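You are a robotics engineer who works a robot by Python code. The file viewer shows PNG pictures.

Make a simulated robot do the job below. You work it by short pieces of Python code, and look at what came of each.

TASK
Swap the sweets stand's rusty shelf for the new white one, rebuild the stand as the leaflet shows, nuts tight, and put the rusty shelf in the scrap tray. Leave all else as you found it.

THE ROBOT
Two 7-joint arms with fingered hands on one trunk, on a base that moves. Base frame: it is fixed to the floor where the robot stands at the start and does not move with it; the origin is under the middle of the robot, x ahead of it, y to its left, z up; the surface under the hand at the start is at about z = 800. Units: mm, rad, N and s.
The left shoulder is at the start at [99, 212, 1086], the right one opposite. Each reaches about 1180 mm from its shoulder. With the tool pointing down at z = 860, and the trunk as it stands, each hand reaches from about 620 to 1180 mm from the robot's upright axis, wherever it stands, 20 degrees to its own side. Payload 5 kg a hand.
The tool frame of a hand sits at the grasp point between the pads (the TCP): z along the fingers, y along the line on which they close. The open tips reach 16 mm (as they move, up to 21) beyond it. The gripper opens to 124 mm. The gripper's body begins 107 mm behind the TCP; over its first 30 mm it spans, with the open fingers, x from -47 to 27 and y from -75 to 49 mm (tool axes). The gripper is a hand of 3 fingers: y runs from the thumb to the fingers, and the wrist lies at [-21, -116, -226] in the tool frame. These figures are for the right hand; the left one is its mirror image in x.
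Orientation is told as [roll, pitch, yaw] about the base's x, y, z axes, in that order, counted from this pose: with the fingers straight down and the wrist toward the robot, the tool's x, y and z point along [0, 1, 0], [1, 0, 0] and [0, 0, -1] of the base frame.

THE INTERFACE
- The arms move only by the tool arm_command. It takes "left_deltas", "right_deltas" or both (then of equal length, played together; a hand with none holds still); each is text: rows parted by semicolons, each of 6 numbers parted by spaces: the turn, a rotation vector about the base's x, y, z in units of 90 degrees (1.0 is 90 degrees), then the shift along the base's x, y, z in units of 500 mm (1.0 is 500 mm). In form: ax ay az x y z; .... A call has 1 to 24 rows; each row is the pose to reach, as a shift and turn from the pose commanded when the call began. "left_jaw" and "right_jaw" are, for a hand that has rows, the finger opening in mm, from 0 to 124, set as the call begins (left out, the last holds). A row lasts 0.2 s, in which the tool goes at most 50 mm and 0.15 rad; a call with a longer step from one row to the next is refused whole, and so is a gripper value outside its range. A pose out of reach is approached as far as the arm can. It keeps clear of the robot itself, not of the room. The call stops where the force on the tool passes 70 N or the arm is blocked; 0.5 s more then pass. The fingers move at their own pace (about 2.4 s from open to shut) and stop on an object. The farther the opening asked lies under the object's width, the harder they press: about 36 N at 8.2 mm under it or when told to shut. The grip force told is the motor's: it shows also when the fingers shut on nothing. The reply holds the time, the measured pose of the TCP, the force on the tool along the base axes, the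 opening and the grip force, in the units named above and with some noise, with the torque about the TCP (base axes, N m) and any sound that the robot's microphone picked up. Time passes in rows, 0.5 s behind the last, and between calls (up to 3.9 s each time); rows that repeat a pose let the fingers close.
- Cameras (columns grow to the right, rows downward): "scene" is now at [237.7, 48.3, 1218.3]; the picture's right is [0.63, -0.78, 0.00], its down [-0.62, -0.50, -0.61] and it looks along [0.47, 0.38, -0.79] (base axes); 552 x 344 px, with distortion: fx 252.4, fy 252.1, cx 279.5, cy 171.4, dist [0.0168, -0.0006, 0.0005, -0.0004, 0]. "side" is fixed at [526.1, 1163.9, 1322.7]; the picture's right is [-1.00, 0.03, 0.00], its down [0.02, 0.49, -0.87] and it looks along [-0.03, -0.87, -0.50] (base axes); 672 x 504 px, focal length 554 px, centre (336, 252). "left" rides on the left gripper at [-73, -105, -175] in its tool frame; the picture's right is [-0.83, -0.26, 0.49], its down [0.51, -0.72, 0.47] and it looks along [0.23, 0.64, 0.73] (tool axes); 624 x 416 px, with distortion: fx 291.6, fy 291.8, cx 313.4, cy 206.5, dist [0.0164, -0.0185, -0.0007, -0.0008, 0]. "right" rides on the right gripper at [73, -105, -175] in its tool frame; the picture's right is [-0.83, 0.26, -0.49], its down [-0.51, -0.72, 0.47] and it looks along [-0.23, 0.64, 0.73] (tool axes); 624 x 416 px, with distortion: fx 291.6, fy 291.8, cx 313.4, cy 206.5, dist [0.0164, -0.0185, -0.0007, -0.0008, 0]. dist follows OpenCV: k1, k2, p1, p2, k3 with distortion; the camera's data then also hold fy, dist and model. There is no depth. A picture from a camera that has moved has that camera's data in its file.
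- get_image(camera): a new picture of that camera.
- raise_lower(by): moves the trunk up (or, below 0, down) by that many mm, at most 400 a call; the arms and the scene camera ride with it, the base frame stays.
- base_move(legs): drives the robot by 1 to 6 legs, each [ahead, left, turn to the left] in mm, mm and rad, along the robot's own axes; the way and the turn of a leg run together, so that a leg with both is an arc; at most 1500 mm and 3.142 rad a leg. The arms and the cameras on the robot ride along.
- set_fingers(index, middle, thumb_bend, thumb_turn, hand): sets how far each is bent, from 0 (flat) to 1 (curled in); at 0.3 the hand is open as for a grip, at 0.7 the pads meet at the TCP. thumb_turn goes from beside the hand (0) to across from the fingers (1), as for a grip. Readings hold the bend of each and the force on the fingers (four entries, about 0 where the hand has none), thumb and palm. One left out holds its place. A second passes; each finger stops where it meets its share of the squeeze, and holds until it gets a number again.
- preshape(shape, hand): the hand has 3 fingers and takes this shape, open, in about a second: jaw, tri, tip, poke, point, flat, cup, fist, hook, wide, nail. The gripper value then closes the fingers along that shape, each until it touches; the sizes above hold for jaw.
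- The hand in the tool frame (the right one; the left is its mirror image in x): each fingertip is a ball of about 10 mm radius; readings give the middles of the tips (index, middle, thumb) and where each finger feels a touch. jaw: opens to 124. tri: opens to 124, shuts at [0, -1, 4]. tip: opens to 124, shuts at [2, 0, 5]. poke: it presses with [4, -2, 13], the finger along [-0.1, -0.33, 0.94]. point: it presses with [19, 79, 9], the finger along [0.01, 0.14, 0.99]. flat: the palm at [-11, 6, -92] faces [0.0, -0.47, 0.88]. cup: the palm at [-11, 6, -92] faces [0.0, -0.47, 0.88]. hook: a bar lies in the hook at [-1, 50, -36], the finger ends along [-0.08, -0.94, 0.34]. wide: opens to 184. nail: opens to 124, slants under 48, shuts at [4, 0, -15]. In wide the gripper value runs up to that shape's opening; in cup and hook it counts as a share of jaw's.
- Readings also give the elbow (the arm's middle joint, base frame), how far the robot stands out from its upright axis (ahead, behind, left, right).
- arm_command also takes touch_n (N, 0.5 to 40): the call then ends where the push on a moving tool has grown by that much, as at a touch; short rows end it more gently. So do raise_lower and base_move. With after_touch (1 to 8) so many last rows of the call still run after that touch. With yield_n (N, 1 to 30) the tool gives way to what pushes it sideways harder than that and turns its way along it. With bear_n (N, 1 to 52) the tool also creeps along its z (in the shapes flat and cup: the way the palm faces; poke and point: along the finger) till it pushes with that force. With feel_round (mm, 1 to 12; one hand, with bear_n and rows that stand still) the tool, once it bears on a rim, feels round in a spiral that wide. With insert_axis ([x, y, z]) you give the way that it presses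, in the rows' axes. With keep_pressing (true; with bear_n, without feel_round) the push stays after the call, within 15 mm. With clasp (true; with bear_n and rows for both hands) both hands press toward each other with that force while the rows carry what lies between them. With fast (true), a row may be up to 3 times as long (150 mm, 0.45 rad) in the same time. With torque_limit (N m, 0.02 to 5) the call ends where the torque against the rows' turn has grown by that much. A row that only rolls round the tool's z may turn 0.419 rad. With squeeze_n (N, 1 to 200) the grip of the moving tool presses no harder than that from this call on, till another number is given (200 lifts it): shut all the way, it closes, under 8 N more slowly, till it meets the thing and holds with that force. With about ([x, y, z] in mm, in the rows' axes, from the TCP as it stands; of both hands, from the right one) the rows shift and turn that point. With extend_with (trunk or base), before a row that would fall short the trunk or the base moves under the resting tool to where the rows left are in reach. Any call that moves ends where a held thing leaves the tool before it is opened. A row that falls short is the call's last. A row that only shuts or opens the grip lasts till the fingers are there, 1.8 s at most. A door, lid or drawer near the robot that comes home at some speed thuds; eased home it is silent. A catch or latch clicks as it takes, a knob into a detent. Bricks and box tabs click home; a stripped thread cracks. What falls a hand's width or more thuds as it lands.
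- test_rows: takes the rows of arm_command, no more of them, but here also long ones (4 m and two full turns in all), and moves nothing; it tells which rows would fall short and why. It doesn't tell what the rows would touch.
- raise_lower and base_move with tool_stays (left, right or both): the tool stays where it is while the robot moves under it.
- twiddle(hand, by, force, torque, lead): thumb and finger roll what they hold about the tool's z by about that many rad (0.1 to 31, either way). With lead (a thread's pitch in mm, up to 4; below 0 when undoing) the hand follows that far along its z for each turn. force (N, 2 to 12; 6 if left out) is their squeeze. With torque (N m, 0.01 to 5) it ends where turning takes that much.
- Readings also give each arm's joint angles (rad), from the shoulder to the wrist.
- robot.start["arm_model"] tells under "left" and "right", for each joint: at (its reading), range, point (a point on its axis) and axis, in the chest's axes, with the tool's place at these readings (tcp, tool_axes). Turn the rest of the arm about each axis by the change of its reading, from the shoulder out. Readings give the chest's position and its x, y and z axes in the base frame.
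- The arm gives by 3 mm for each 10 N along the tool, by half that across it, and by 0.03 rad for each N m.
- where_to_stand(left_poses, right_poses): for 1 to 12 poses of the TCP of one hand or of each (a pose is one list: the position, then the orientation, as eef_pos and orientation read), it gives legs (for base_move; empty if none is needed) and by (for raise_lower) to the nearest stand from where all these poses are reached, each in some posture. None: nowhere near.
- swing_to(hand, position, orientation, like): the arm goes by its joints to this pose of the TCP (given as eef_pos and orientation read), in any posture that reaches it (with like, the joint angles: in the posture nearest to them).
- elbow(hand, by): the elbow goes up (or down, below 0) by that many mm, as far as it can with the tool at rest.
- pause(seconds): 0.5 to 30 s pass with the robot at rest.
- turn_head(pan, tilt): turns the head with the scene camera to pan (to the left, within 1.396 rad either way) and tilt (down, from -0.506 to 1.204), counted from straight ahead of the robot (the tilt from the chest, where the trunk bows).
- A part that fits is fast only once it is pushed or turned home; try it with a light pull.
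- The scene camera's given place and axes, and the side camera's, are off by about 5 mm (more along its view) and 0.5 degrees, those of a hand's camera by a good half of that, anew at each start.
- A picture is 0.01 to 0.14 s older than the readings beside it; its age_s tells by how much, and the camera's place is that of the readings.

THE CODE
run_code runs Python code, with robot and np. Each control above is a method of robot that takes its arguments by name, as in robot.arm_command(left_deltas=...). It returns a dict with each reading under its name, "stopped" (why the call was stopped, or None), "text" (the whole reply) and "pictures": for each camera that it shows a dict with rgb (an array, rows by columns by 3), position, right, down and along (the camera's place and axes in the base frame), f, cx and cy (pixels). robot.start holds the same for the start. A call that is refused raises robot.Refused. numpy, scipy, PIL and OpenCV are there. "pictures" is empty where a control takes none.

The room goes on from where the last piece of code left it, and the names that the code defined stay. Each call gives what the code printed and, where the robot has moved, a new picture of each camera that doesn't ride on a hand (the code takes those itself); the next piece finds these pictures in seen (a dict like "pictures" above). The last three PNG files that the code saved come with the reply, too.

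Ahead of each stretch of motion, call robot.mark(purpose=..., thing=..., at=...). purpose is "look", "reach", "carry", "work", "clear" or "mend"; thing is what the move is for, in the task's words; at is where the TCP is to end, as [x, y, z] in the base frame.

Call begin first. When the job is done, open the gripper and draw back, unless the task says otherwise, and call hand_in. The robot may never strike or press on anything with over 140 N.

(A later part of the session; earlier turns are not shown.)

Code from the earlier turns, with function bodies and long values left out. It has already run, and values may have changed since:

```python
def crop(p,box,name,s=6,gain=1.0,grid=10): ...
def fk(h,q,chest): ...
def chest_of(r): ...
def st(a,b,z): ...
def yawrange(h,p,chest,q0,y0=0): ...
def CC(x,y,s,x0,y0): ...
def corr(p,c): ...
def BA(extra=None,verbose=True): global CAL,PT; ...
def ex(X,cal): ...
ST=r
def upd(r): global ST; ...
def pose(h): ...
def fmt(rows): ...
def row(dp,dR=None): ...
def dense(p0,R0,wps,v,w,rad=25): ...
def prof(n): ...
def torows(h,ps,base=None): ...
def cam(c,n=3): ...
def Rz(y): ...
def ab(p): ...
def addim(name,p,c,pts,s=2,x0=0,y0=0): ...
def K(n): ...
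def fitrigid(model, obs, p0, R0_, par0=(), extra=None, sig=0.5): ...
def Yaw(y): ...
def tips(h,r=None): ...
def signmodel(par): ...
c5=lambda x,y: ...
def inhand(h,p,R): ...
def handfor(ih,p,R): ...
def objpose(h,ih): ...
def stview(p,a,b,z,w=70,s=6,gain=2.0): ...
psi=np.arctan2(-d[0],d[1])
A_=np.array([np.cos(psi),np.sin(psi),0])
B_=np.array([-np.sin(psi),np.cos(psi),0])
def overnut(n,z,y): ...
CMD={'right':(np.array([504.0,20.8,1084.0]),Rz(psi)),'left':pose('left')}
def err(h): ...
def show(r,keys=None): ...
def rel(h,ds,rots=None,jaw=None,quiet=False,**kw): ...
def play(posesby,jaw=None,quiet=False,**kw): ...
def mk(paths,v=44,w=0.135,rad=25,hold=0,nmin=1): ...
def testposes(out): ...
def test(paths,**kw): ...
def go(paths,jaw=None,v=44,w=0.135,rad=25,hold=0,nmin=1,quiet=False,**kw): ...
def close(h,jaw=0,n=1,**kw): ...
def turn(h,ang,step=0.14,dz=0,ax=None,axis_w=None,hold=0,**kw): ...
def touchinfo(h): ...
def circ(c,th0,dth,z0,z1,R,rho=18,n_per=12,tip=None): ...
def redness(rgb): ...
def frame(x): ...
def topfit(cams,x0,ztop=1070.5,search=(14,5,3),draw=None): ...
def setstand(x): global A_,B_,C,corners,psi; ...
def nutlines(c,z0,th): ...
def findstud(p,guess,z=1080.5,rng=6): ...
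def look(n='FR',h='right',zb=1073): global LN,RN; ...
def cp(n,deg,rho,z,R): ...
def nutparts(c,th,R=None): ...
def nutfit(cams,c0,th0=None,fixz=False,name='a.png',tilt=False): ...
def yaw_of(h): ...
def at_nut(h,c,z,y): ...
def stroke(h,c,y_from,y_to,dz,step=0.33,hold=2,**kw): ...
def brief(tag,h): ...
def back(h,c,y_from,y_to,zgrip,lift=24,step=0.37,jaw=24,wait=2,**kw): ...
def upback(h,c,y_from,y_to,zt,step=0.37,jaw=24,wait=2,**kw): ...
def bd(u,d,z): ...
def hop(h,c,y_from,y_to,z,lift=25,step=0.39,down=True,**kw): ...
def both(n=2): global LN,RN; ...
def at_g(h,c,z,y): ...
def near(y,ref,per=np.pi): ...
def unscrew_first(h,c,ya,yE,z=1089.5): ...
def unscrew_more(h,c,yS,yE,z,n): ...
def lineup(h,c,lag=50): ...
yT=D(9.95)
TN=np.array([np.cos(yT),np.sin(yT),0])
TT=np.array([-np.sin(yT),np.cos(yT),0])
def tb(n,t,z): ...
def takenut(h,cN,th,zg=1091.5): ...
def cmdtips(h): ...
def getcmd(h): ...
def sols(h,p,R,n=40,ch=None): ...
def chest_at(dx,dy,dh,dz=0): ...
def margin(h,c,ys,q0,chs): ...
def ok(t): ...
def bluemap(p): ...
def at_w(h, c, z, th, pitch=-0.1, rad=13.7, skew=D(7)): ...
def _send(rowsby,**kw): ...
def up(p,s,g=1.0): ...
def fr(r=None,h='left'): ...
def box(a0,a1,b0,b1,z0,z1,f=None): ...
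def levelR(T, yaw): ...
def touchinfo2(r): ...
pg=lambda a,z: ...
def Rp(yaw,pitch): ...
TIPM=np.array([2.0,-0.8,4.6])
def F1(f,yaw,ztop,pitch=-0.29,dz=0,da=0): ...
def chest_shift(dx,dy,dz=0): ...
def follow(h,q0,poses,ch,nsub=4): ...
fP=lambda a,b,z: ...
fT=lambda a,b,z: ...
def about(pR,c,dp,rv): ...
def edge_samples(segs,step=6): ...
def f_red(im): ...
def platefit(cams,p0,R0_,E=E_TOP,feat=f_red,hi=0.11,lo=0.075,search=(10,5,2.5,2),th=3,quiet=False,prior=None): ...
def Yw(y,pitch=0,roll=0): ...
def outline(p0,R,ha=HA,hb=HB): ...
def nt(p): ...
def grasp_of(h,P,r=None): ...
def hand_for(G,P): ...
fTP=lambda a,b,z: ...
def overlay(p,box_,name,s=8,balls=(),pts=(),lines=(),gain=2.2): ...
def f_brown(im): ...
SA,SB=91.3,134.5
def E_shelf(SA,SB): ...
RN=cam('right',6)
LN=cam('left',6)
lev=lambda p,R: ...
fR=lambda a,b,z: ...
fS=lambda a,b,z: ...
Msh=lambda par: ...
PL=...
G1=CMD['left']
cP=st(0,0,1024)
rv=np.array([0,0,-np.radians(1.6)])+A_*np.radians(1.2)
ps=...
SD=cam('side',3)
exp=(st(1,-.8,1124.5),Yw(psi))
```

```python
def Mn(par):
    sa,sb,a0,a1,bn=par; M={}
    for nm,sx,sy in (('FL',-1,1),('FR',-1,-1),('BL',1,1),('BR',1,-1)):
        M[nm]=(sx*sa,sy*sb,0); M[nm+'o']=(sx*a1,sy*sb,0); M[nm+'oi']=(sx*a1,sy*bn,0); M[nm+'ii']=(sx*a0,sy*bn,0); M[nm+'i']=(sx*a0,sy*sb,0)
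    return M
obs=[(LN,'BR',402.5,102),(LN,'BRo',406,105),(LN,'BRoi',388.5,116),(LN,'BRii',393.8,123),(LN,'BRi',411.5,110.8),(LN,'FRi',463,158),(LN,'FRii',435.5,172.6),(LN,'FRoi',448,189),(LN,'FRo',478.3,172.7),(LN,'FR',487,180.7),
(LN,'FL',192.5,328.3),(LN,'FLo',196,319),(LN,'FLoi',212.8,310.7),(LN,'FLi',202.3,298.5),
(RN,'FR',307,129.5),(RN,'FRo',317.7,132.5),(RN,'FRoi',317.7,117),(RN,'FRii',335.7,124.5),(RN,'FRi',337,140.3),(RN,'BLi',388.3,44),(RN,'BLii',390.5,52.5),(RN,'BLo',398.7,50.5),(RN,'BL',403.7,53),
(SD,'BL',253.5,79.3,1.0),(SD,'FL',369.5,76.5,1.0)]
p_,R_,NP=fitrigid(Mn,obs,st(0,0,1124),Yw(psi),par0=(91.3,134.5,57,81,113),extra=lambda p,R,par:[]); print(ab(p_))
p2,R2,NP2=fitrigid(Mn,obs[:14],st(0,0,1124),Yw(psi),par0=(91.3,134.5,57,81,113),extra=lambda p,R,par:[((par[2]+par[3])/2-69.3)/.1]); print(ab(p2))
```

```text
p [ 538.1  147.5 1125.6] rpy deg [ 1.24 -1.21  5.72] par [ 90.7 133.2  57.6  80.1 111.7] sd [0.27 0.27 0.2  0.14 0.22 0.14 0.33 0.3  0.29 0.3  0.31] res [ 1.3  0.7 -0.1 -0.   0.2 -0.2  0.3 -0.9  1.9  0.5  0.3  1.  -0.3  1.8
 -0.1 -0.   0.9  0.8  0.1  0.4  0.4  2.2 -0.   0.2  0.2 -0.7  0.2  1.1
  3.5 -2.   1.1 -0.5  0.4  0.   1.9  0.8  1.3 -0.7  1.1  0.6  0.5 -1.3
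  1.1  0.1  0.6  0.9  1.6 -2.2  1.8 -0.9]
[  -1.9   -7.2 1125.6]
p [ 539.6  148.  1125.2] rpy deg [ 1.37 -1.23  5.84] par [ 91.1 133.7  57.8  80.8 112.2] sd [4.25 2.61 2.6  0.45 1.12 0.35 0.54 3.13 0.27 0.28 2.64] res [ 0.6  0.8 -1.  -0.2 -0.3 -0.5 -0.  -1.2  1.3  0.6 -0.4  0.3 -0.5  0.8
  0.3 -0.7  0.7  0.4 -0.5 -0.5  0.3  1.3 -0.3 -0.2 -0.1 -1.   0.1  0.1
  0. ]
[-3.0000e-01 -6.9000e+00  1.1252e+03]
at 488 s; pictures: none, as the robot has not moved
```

```python
GR=grasp_of('left',((p_+p2)/2+[0,1.5,0],Yw(np.radians(6.6),np.radians(-1.2),np.radians(1.0))))
yR=yT+np.radians(0.8)
wps=[hand_for(GR,(tb(568,250,1128),Yw(yR))),hand_for(GR,(tb(595,440,1115),Yw(yR))),hand_for(GR,(tb(602,442,930),Yw(yR))),hand_for(GR,(tb(602,442,852),Yw(yR,0.03)))]
path={'left':wps}
if ok(test(path)): go(path,v=36,w=0.1,rad=50,hold=1,quiet=True); fr(); show(ST,['left'])
SD=cam('side',3); LN=cam('left',3); SC=cam('scene',3)
exp=(tb(602,442,852),Yw(yR,0.03))
overlay(SD,(200,230,480,480),'a_side.png',s=4,lines=outline(*exp,SA,SB),gain=2.0)
overlay(LN,(120,40,560,416),'a_left.png',s=3,lines=outline(*exp,SA,SB),gain=1.6)
```

```text
['every row is in reach']
t 492.8 jaw pos [423.2, 517.8, 863.1] bend [0.67, 0.67, 0.65, 1.0] tips [[-10.4, 14.3, 4.9], [15.9, 14.9, 4.9], [0.1, -17.1, 3.3]] ff [22.0, 14.3, 0.0, 0.0, 36.2, 0.0] w 10.4 gf 36.2 F [0.1, 0.0, -3.4] M [-0.07, 0.31, 0.0] stopped None
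left_touch [[-11.3, 8.0, 3.2], [16.1, 9.0, 3.2], [-0.1, -10.5, 5.5]]
t 492.8 stopped: None
left pos [423.2, 517.8, 863.1] ori [0.011, -0.288, 0.234] err [ 1.6 -4.1 -1.7] [-0.002 -0.007  0.01 ] F [0.1, 0.0, -3.4] M [-0.07, 0.31, 0.0] w 10.4 gf 36.2 q [0.127, 1.264, -0.061, 1.908, 0.431, -0.667, 0.962]
at 493 s; pictures: scene, side, a_side.png, a_left.png
```

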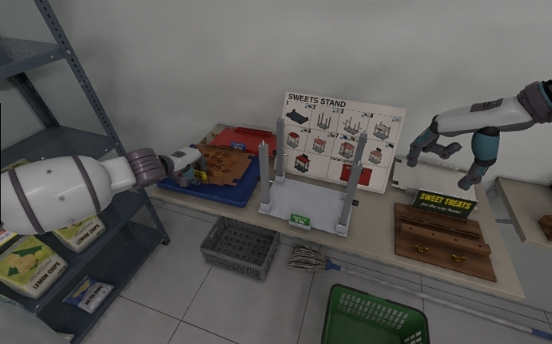

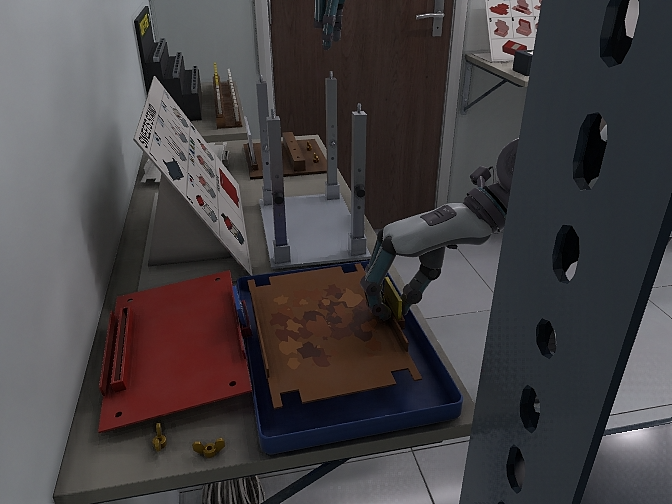

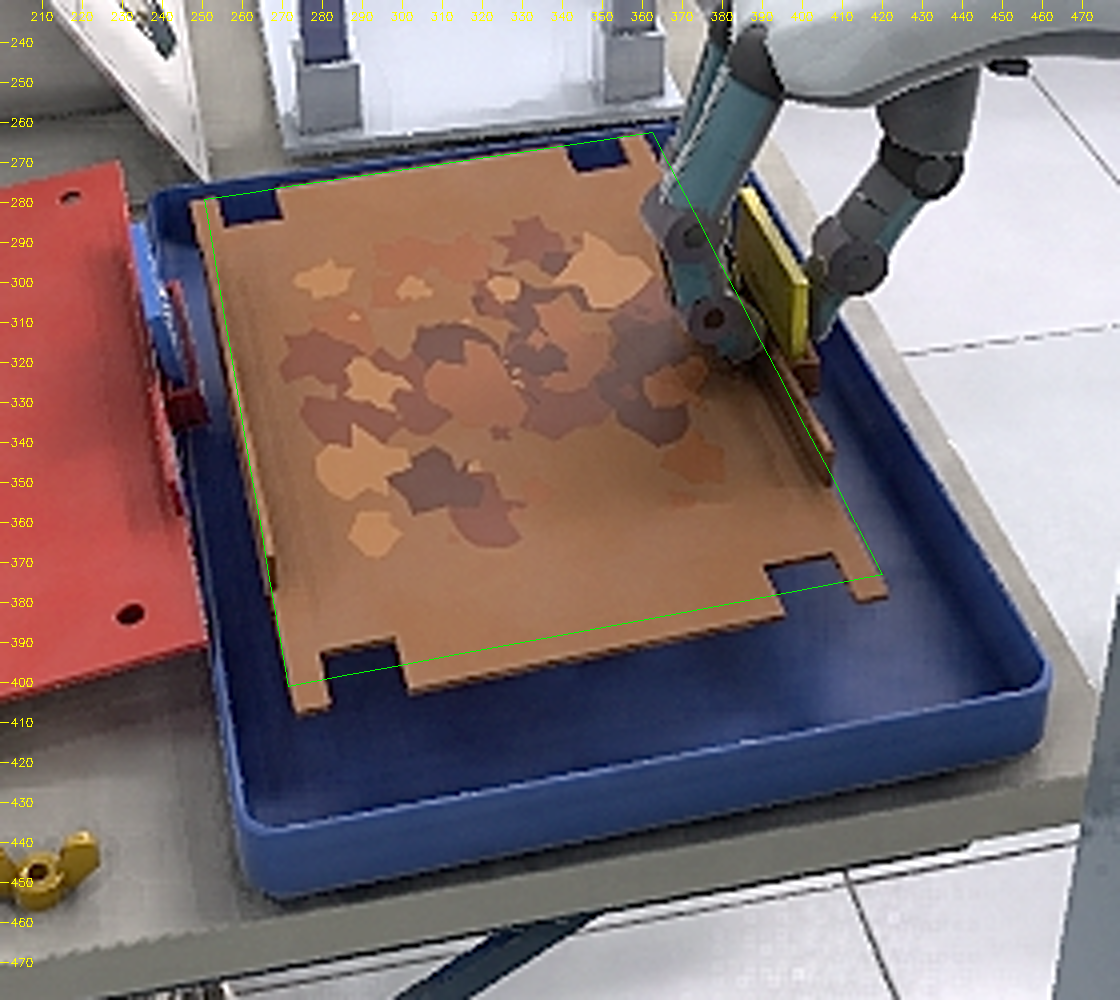

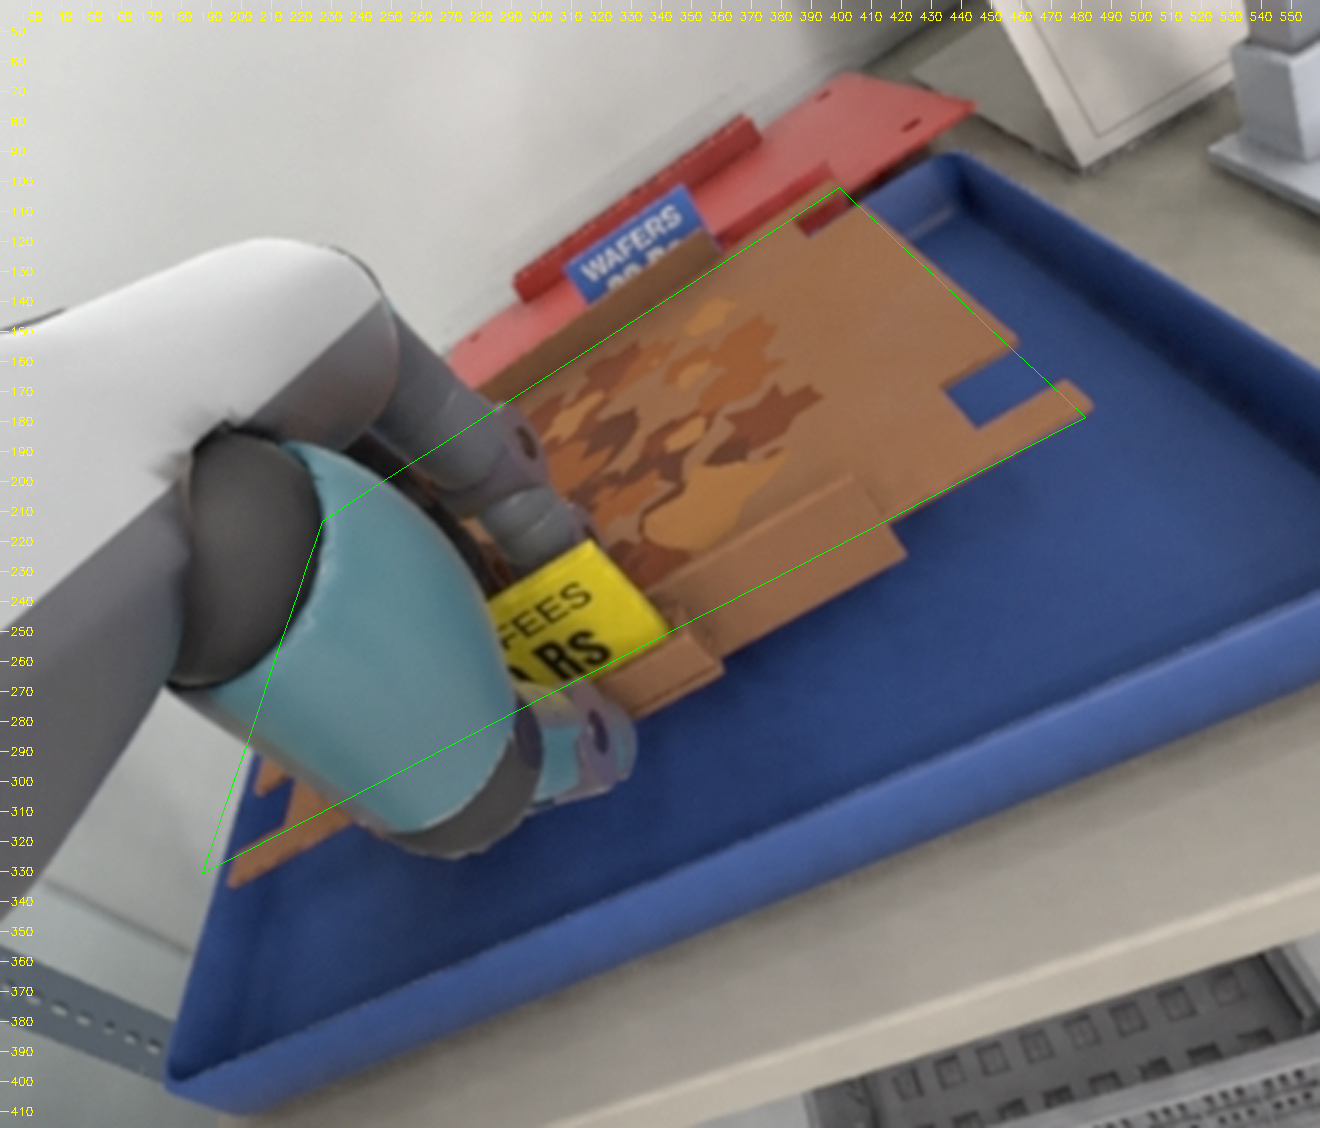

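```python
G2=CMD['left']; cP=tb(602,442,850)
rv=np.array([0,0,-np.radians(1.0)])+TN*np.radians(1.5)+TT*np.radians(0.8)
ps=[about(G2,cP,[0,0,-z],rv*min(1,z/16)) for z in (5,12,18,21)]
play({'left':ps},quiet=True); fr()
r=rel('left',[[0,0,-2*i] for i in range(1,9)],touch_n=2,quiet=True); fr()
SD=cam('side',3); LN=cam('left',2)
print([nt(t) for t in tips('left')])
overlay(SD,(200,230,480,480),'a_side.png',s=4,gain=2.0)
overlay(LN,(120,40,560,416),'a_left.png',s=3,gain=1.6)
```

```text
t 494.0 jaw pos [422.0, 521.6, 843.9] bend [0.68, 0.65, 0.65, 1.0] tips [[-15.1, 11.6, 4.2], [15.6, 16.9, 5.3], [1.3, -17.3, 2.8]] ff [21.6, 16.2, 0.0, 0.1, 37.6, 0.0] w 10.1 gf 35.5 F [0.6, 0.6, -3.6] M [-0.02, 0.29, -0.02] stopped None
left_touch [[-14.5, 5.6, 3.3], [16.3, 10.9, 2.6], [0.1, -10.0, 5.1]]
t 496.2 jaw pos [423.0, 522.3, 830.4] bend [0.67, 0.68, 0.65, 1.0] tips [[-3.3, 13.8, 4.8], [17.1, 13.6, 3.7], [1.3, -17.3, 2.8]] ff [24.5, 9.7, 0.1, 0.0, 34.3, 0.0] w 10.6 gf 35.9 F [-0.3, -0.1, -3.0] M [-0.03, 0.24, 0.0] stopped stopped in row 8 (left hand): the force on the tool changed by as much as was asked; the commanded pose now lies on the row's line, as far along as the tool got
left_touch [[-5.0, 8.2, 2.7], [15.6, 7.1, 2.2], [1.5, -11.0, 5.5]]
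[array([521.6, 438.8, 829.4]), array([520.2, 459.1, 831.2]), array([490.9, 442.2, 823.1])]
at 496 s; pictures: scene, side, a_side.png, a_left.png
```

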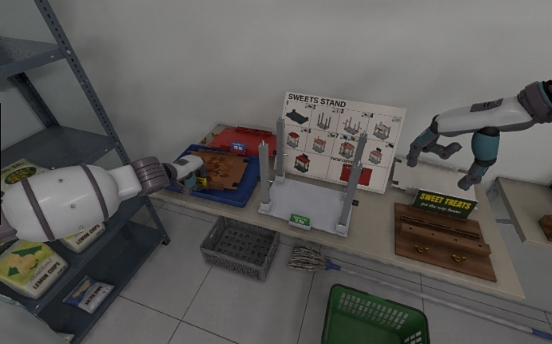

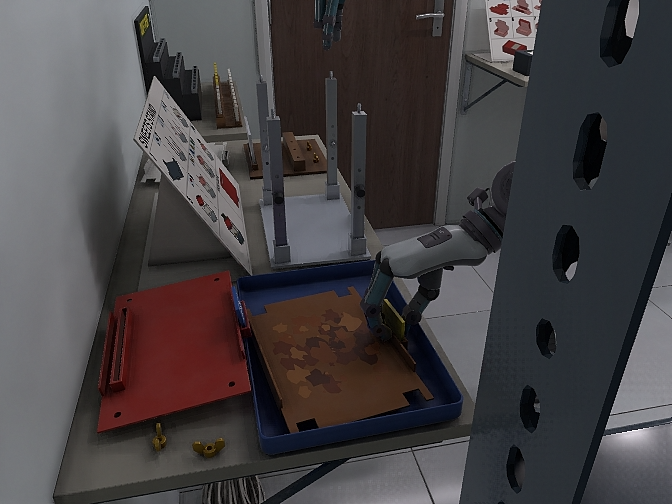

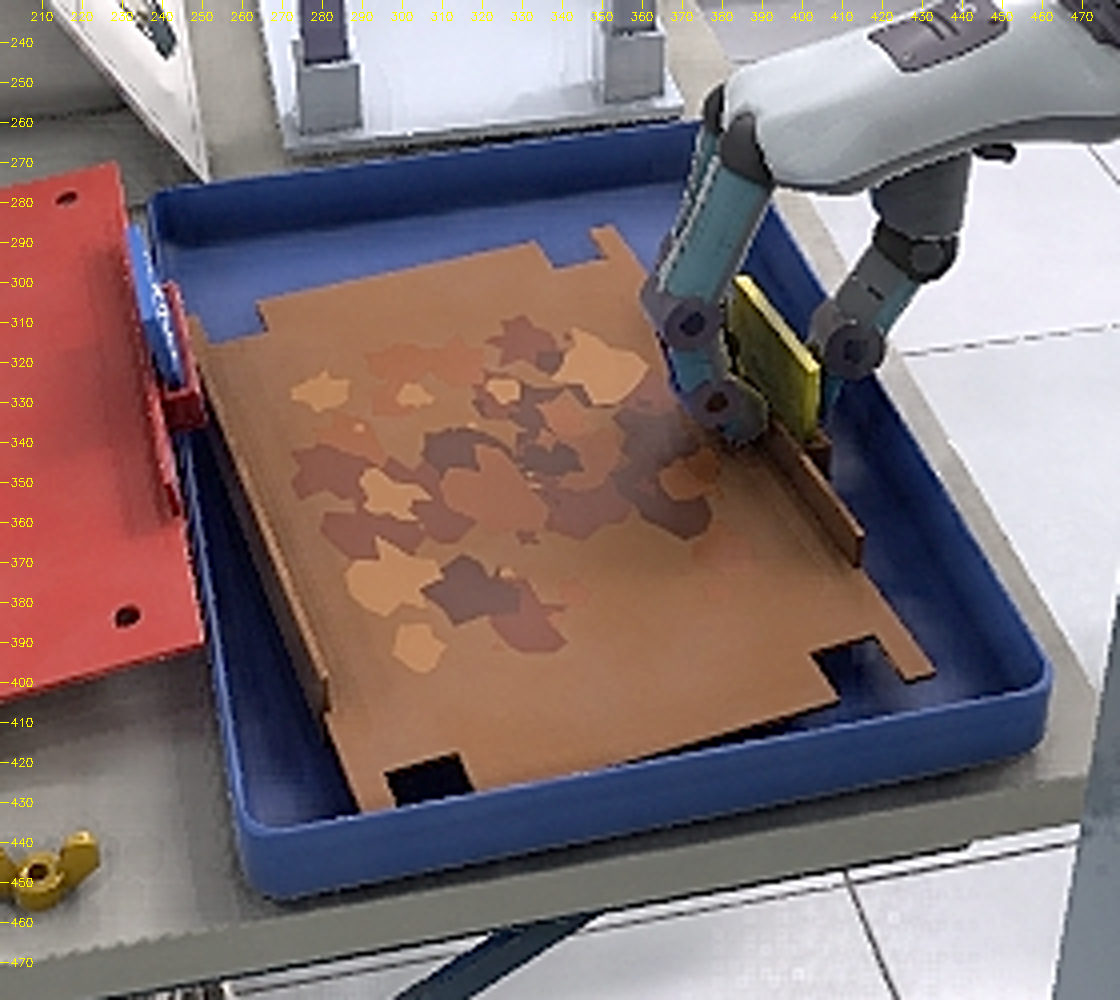

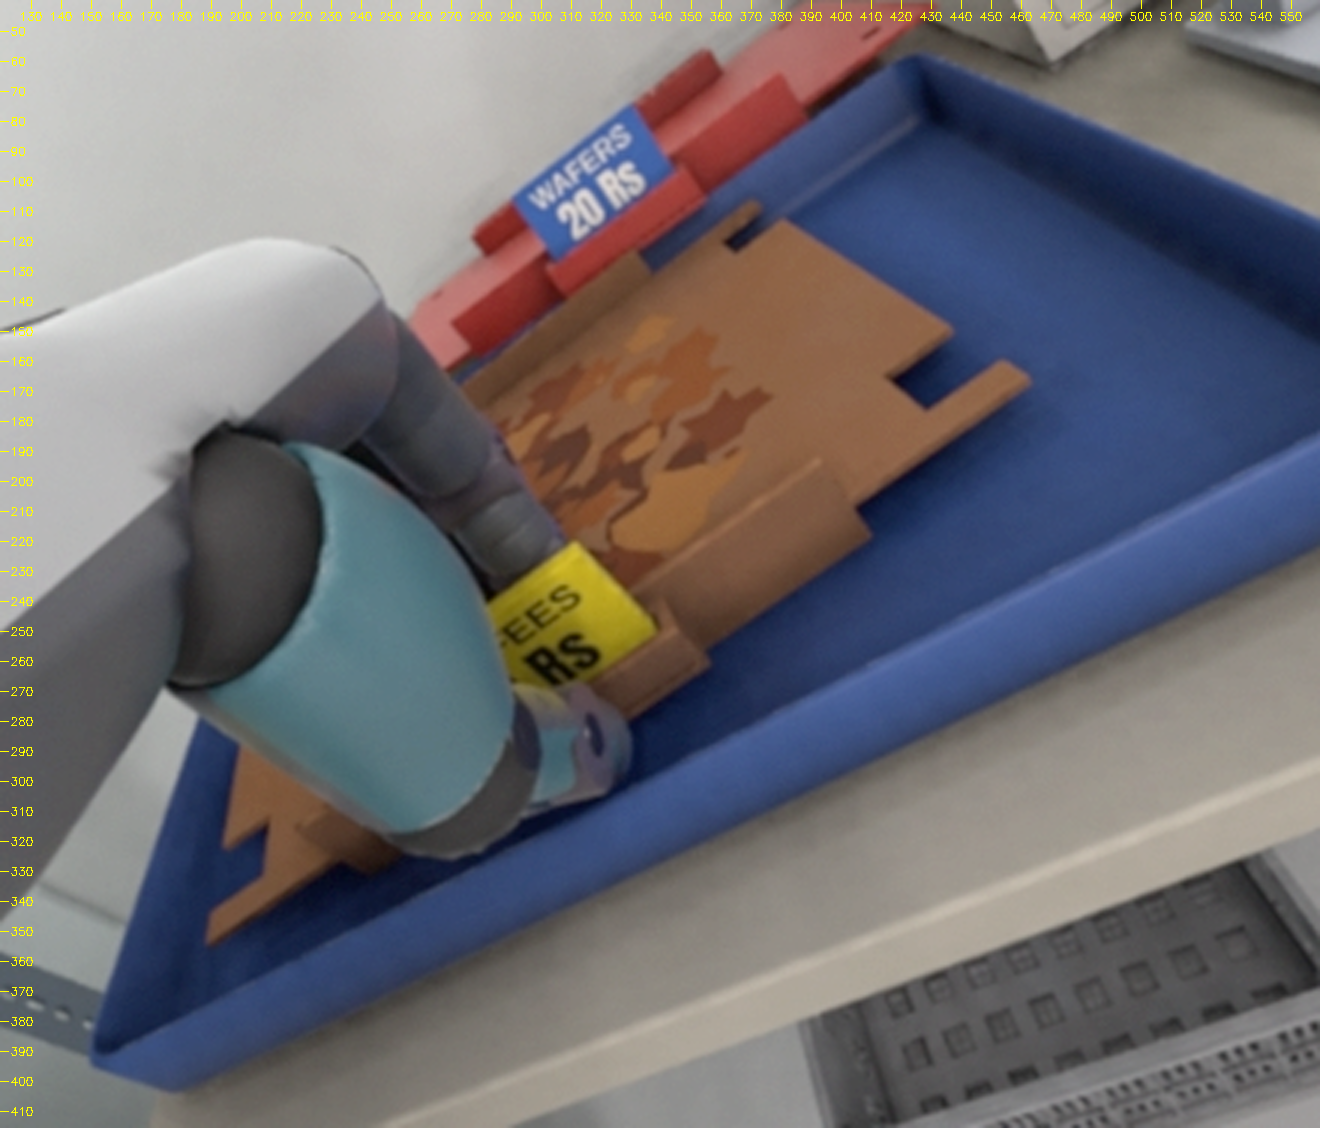

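```python
CMD['left']=(getcmd('left'),CMD['left'][1]); G3=CMD['left']; cT=tips('left'); cT=(cT[2]+cT[:2].mean(0))/2
ps=[about(G3,cT,(-TN*1.0+[0,0,-1.0])*t,(TT*0.07+np.array([0,0,-0.06]))*t) for t in (.3,.6,.85,1,1)]
play({'left':ps},quiet=True); fr()
robot.mark(purpose='clear',thing='rusty shelf',at=[round(float(v),1) for v in CMD['left'][0]+[0,0,22]])
r=rel('left',[[0,0,0]]*2,jaw=27,quiet=True); fr(); print(touchinfo2(r))
SD=cam('side',3); LN=cam('left',4); SC=cam('scene',3)
print([nt(t) for t in tips('left')])
overlay(SD,(200,230,480,480),'a_side.png',s=4,gain=2.0)
overlay(LN,(120,40,560,416),'a_left.png',s=3,gain=1.6)
```

```text
t 497.4 jaw pos [421.9, 523.8, 831.6] bend [0.68, 0.69, 0.65, 1.0] tips [[-6.0, 14.2, 4.0], [17.2, 11.7, 5.2], [0.3, -17.9, 2.7]] ff [35.9, 8.0, 0.0, 0.1, 30.9, 0.0] w 9.9 gf 36.1 F [-0.4, 1.8, 0.9] M [-0.07, -0.21, 0.12] stopped None
left_touch [[-9.0, 10.6, 7.9], [15.7, 5.2, 2.3], [1.3, -10.5, 5.3]]
t 499.5 jaw pos [423.1, 524.0, 832.2] bend [0.61, 0.61, 0.62, 1.0] tips [[-8.9, 22.9, 4.9], [15.4, 23.5, 6.0], [-0.7, -22.8, 3.9]] ff [0.1, 0.0, 0.0, 0.0, 3.0, 0.0] w 26.9 gf 0.1 F [0.87, 0.35, 0.46] M [0.0, 0.08, 0.0] stopped None
left_touch [None, None, [-1.5, -38.9, -6.2]]
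["left joints allow a turn about the tool's z of: [0.349, -4.189]"]
[array([530.6, 433.8, 831.9]), array([531.7, 458.1, 831.8]), array([485.8, 442.9, 823.6])]
at 500 s; pictures: scene, side, a_side.png, a_left.png
```

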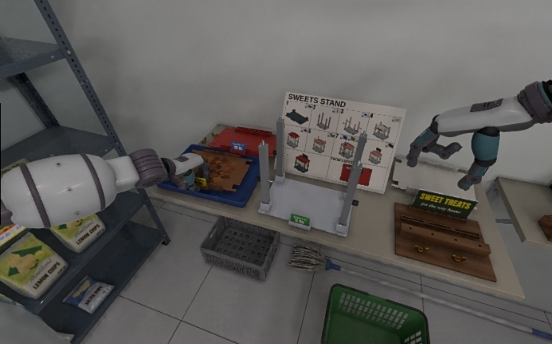

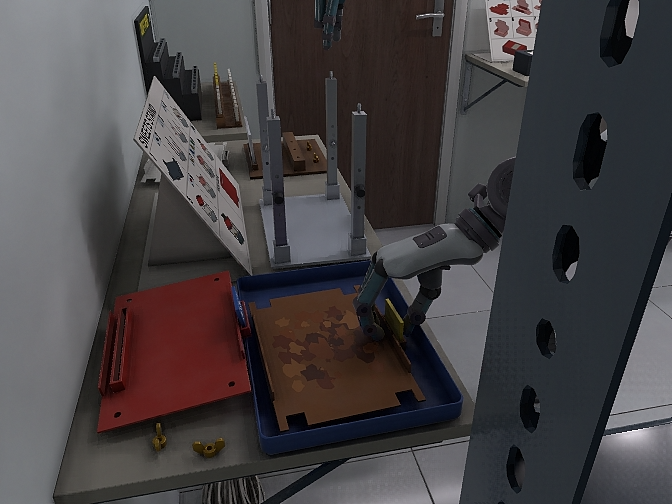

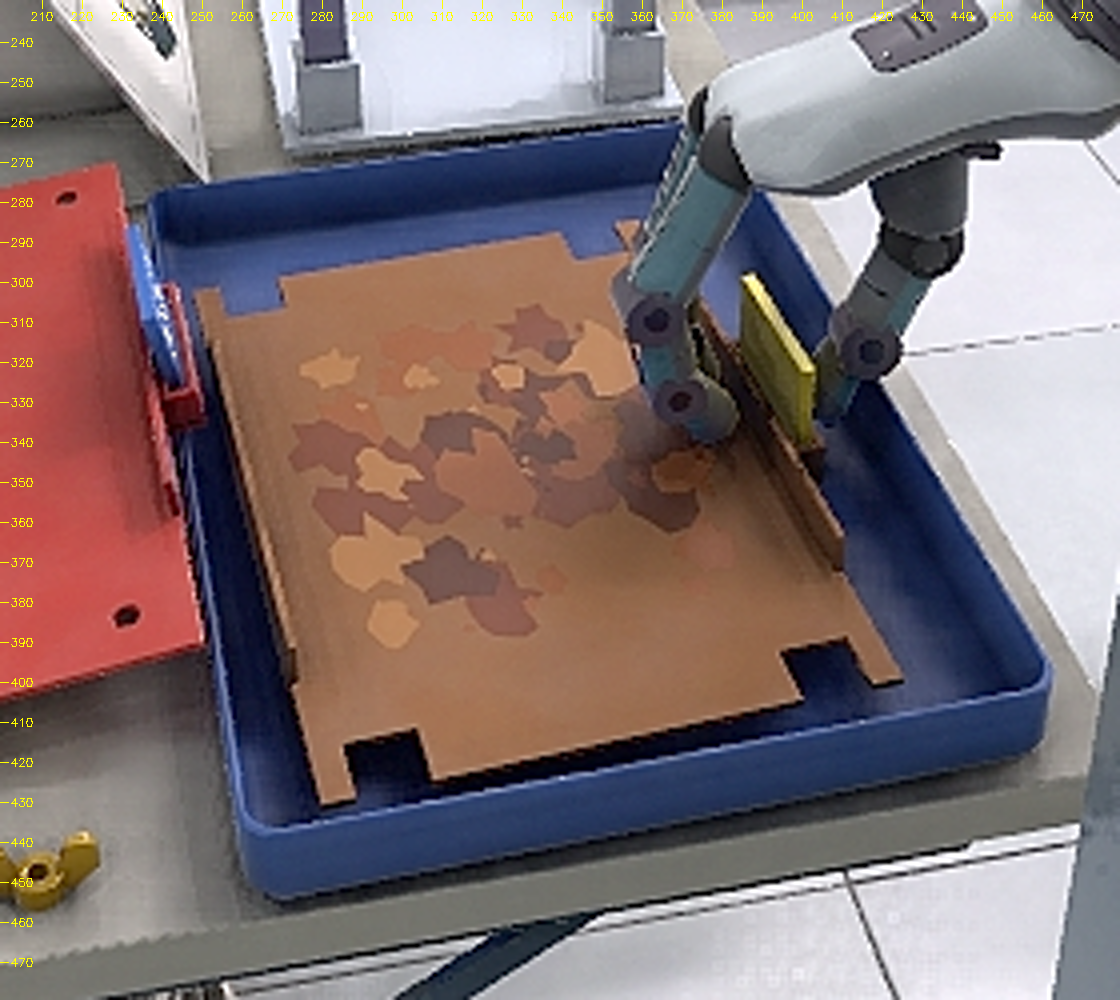

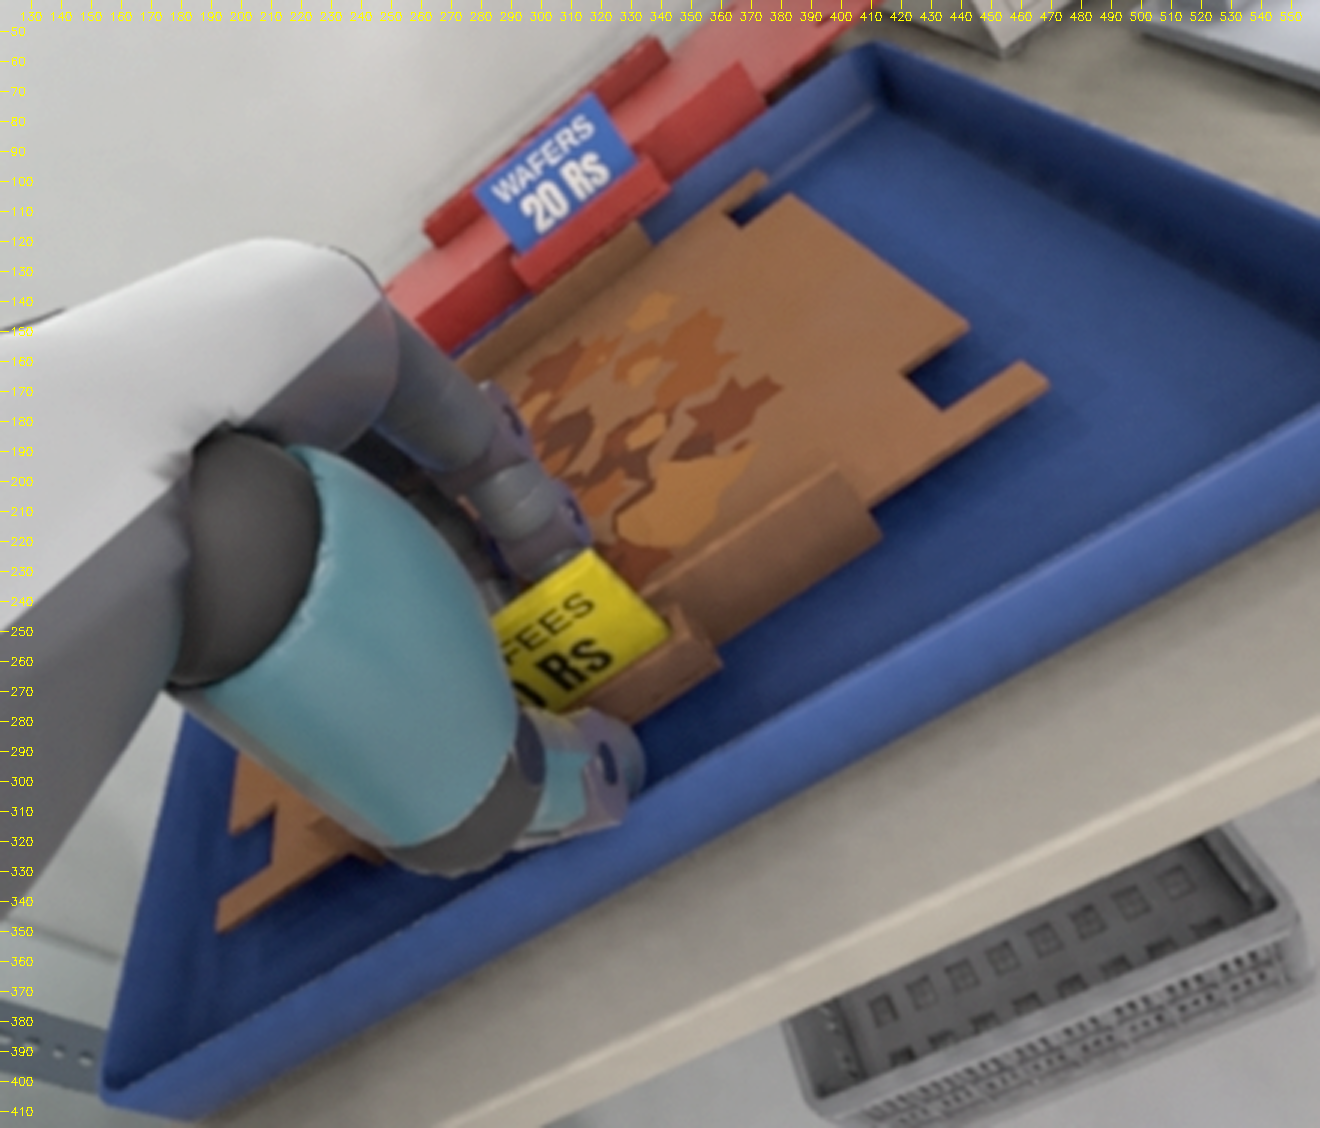

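```python
obs=[(LN,'BR',372.5,96),(LN,'BRi',383,104),(LN,'FRi',443,147.5),(LN,'FRoi',434,177),(LN,'FRo',461,159.3),(LN,'FR',470,167),(LN,'FL',191.3,349),(LN,'FLo',193,339.3),(LN,'FLi',196,316.5),
(SD,'BL',279.8,430.5,1),(SD,'BLi',307.3,424.3,1),(SD,'FLi',400.3,404.7,1),(SD,'FL',425,400,1),(SD,'BR',248,302,1)]
Msh2=lambda par: Mn((91.2,134,57.8,80.8,112.4))
p_,R_,_=fitrigid(Msh2,obs,tb(602,450,818),Yw(yT),extra=lambda p,R,par:[R[2,0]*300,R[2,1]*300]); print(nt(p_))
RUST=(p_,R_); yRu=np.arctan2(R_[1,0],R_[0,0])
fRu=lambda a,b,z: RUST[0]*[1,1,0]+Yw(yRu)@np.array([a,b,z])
print([ (R_.T@(t-p_)).round(1) for t in tips('left')])
zR=p_[2]
overlay(LN,(250,190,400,320),'a_left.png',s=7,lines=box(-102,-96,-30,30,zR+1,zR+41.5,f=fRu)+box(-106,-92.5,-35,35,zR-4,zR+11,f=fRu),gain=1.6)
overlay(SD,(360,280,430,380),'a_side.png',s=9,lines=box(-102,-96,-30,30,zR+1,zR+41.5,f=fRu),gain=2.0)
```

```text
p [515.  547.8 819.3] rpy deg [-0.09  0.18 13.36] par [] sd [0.26 0.14 0.25 0.22 0.22 0.21] res [ 0.5  0.7  1.7  0.9 -1.3 -0.9 -0.8  1.6 -1.7  1.3 -1.5 -0.8  1.5  2.1
  1.1 -0.6  1.1  0.7 -0.1 -3.9  0.1 -3.6 -1.7 -3.4 -1.3 -4.   1.2 -1.7
 -1.  -0.5]
[601.9 450.6 819.3]
[array([-72.2, -12.5,  12.3]), array([-69.6,  11.7,  12.4]), array([-116.3,   -0.8,    3.9])]
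at 500 s; pictures: a_left.png, a_side.png
```

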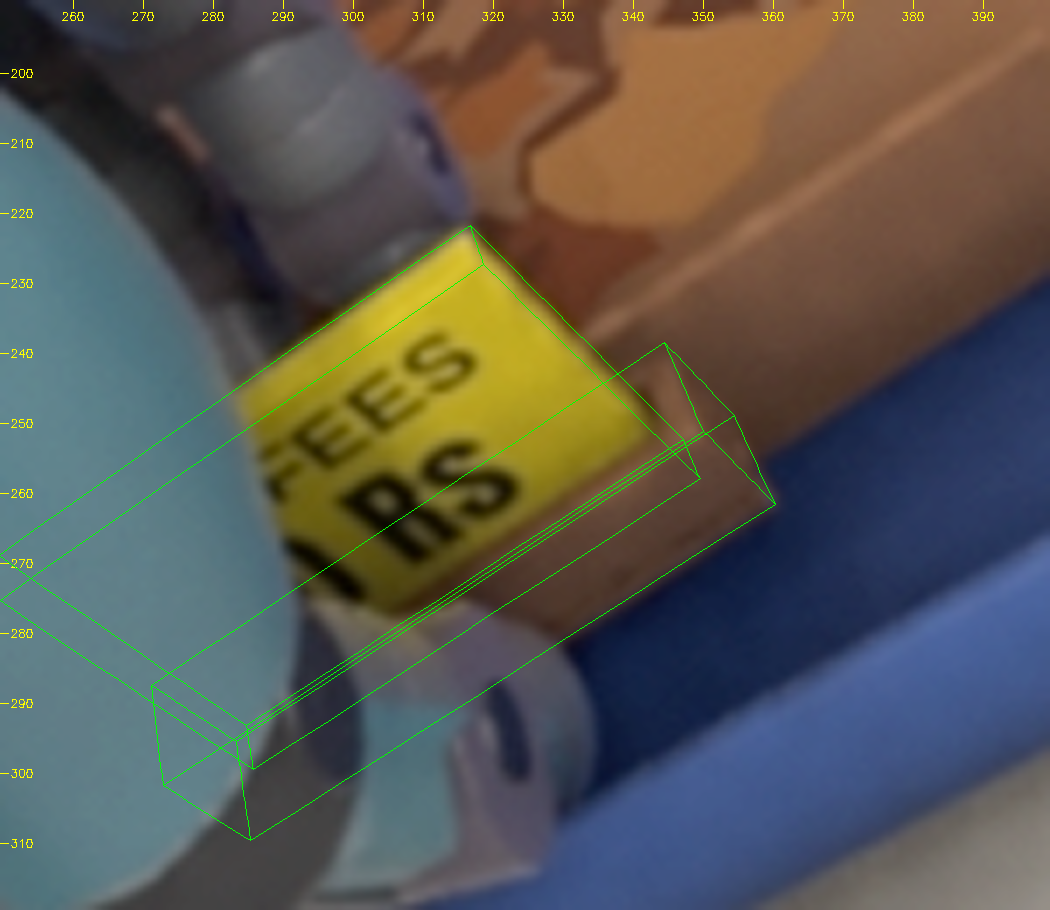

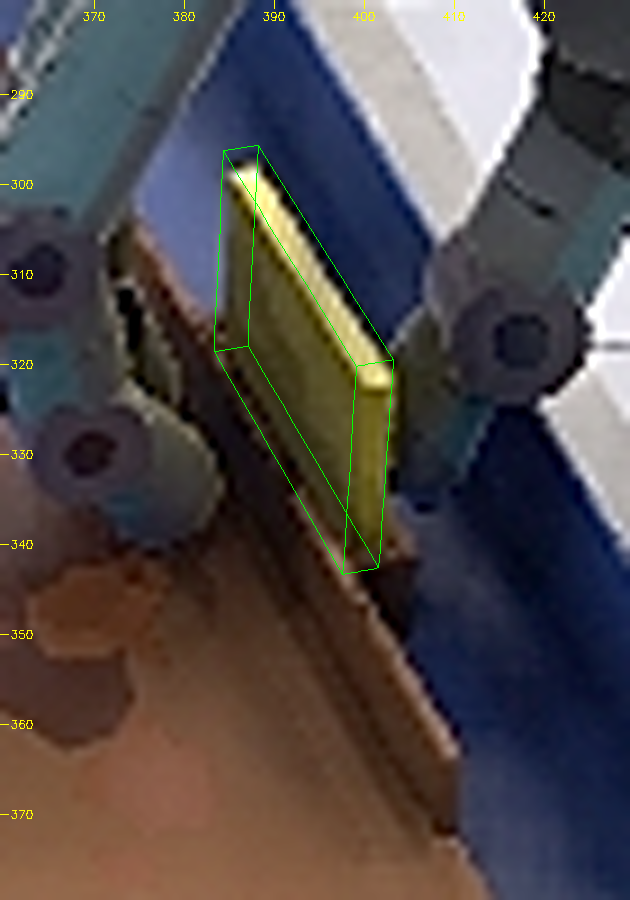

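```python
def TIPMh(h): return TIPM*([1,1,1] if h=='left' else [-1,1,1])
def F1(f,yaw,ztop,pitch=-0.29,dz=0,da=0,h='left',db=0):
    R=Rp(yaw,pitch); return f(-97.8+da,db,ztop+7.8+dz)-R@TIPMh(h),R
Rc=Rp(yRu,-0.07); pC=fRu(-99,0,zR+31)-Rc@TIPMh('left')
CMD['left']=(getcmd('left'),CMD['left'][1]); CMD['right']=(getcmd('right'),CMD['right'][1])
pl,Rl=CMD['left']
path={'left':[(pl+TN*1.5+[0,0,12],Rl),(pC,Rc)]}
if ok(test(path)): go(path,v=12,w=0.08,rad=5,quiet=True); fr()
WC=np.array([858.2,-210.2,0]); yW=np.radians(3.5)
fW=lambda a,b,z: WC+Yw(yW)@np.array([a,b,z])
robot.mark(purpose='reach',thing='white shelf',at=[round(float(v),1) for v in F1(fW,yW,815,h='right')[0]])
r=upd(robot.preshape(shape='jaw',hand='right')); fr(h='right')
hv=F1(fW,yW,815,pitch=-0.1,dz=110,h='right',da=10)
path={'right':[(np.array([640,-190,1090]),Rp(0.6,-0.05)),hv]}
if ok(test(path)): go(path,jaw={'right':40},v=44,w=0.135,rad=60,hold=1,quiet=True); fr(h='right'); show(ST,['right'])
RN=cam('right',5); SD=cam('side',3); SC=cam('scene',3)
LL=box(-91.2,91.2,-134,134,815,815,f=fW)[:1]+box(-92.5,-89.5,-85,85,800,830,f=fW)+box(-106,-92.5,-35,35,811,826,f=fW)
overlay(RN,(60,60,480,416),'a_right.png',s=3,lines=LL,gain=1.4)
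```

```text
['every row is in reach']
t 501.0 jaw pos [419.2, 522.3, 855.0] bend [0.61, 0.61, 0.61, 1.0] tips [[-8.9, 22.9, 4.9], [15.4, 23.5, 6.0], [0.0, -23.8, 3.9]] ff [0.1, 0.1, 0.0, 0.0, 0.0, 0.1] w 26.8 gf 0.0 F [-0.6, -0.6, -0.8] M [0.02, 0.0, -0.03] stopped None
t 501.9 jaw pos [483.4, -136.3, 1120.4] bend [0.32, 0.35, 0.31, 0.97] tips [[7.2, 68.3, 5.4], [-15.4, 62.4, 5.1], [-0.3, -70.6, 3.1]] ff [0.0, 0.1, 0.0, 0.0, 0.0, 0.0] w 117.7 gf 0.0 F [0.2, 0.7, 0.3] M [-0.05, -0.02, 0.0] stopped None
['every row is in reach']
t 505.0 jaw pos [772.7, -215.0, 935.8] bend [0.57, 0.57, 0.57, 1.0] tips [[8.5, 30.0, 5.2], [-14.6, 29.8, 5.0], [0.0, -30.7, 3.5]] ff [0.1, 0.0, 0.0, 0.0, 0.0, 0.0] w 41.8 gf 0.1 F [0.3, -0.3, 0.2] M [-0.01, 0.03, 0.0] stopped None
t 505.0 stopped: None
right pos [772.7, -215.0, 935.8] ori [-0.002, -0.103, 0.063] err [ 1.9 -1.5 -1.7] [-0.002 -0.003  0.002] F [0.3, -0.3, 0.2] M [-0.01, 0.03, 0.0] w 41.8 gf 0.1 q [1.866, 0.586, -1.756, 1.264, 0.951, -0.801, 0.984]
at 505 s; pictures: scene, side, a_right.png
```

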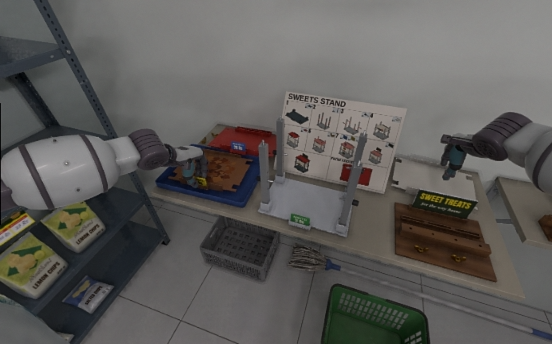

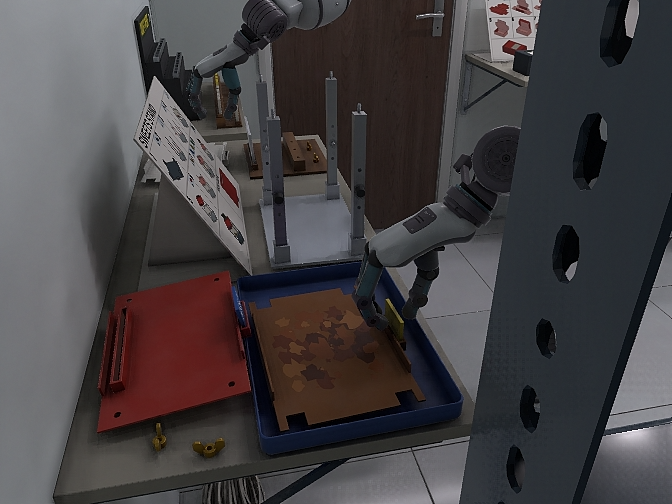

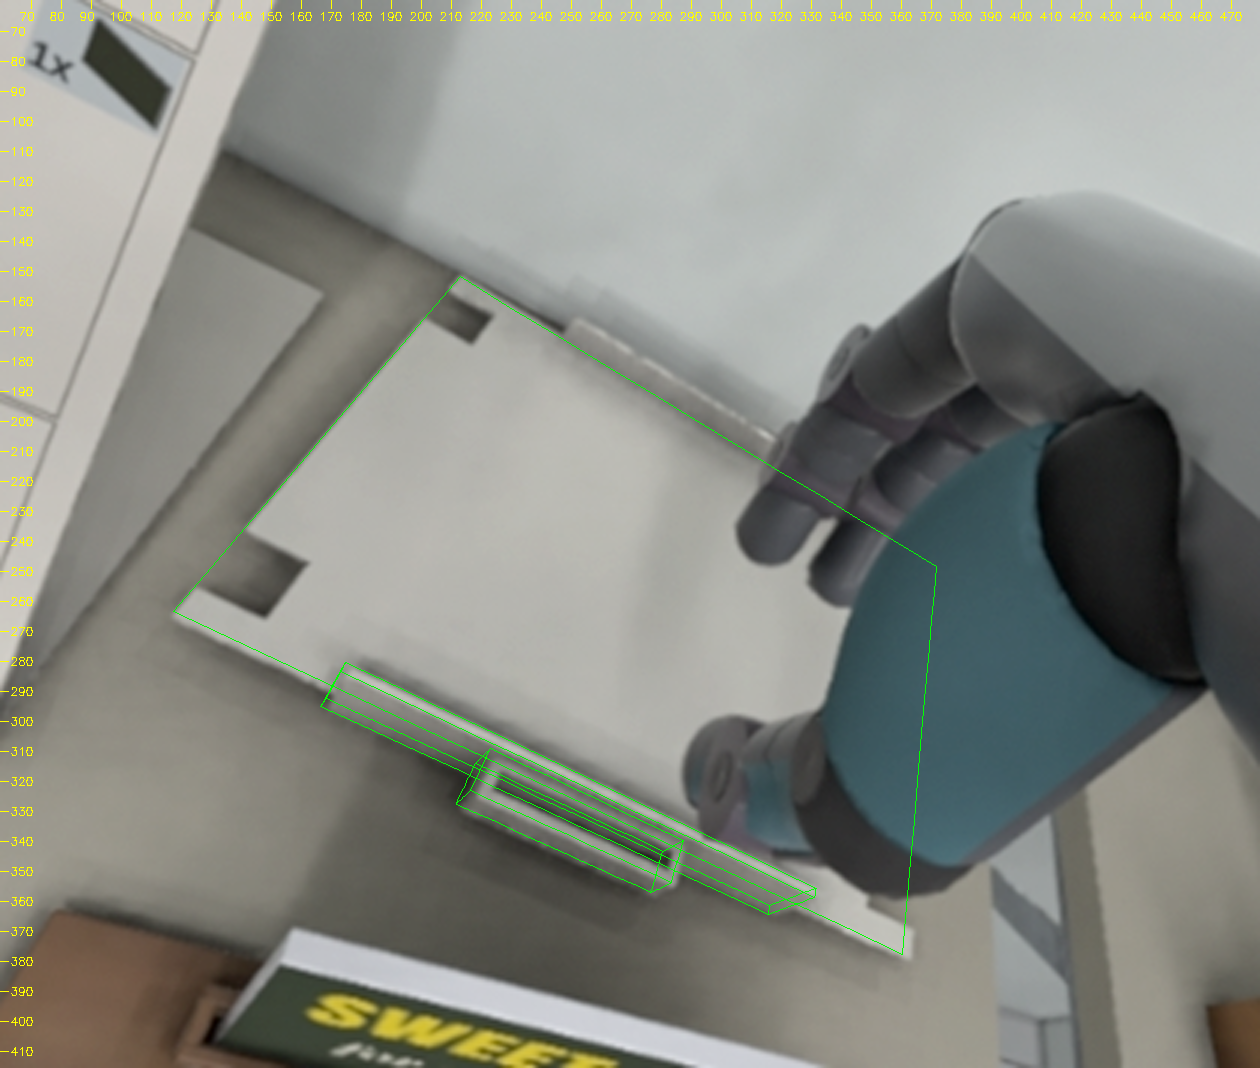

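```python
crop(RN,(105,140,245,280),'a_right.png',s=8,gain=1.2)
crop(RN,(110,290,380,416),'a_right2.png',s=5,gain=1.2)
crop(SC,(385,150,500,235),'a_scene.png',s=10,gain=1.6)
```

```text
at 505 s; pictures: a_right.png, a_right2.png, a_scene.png
```

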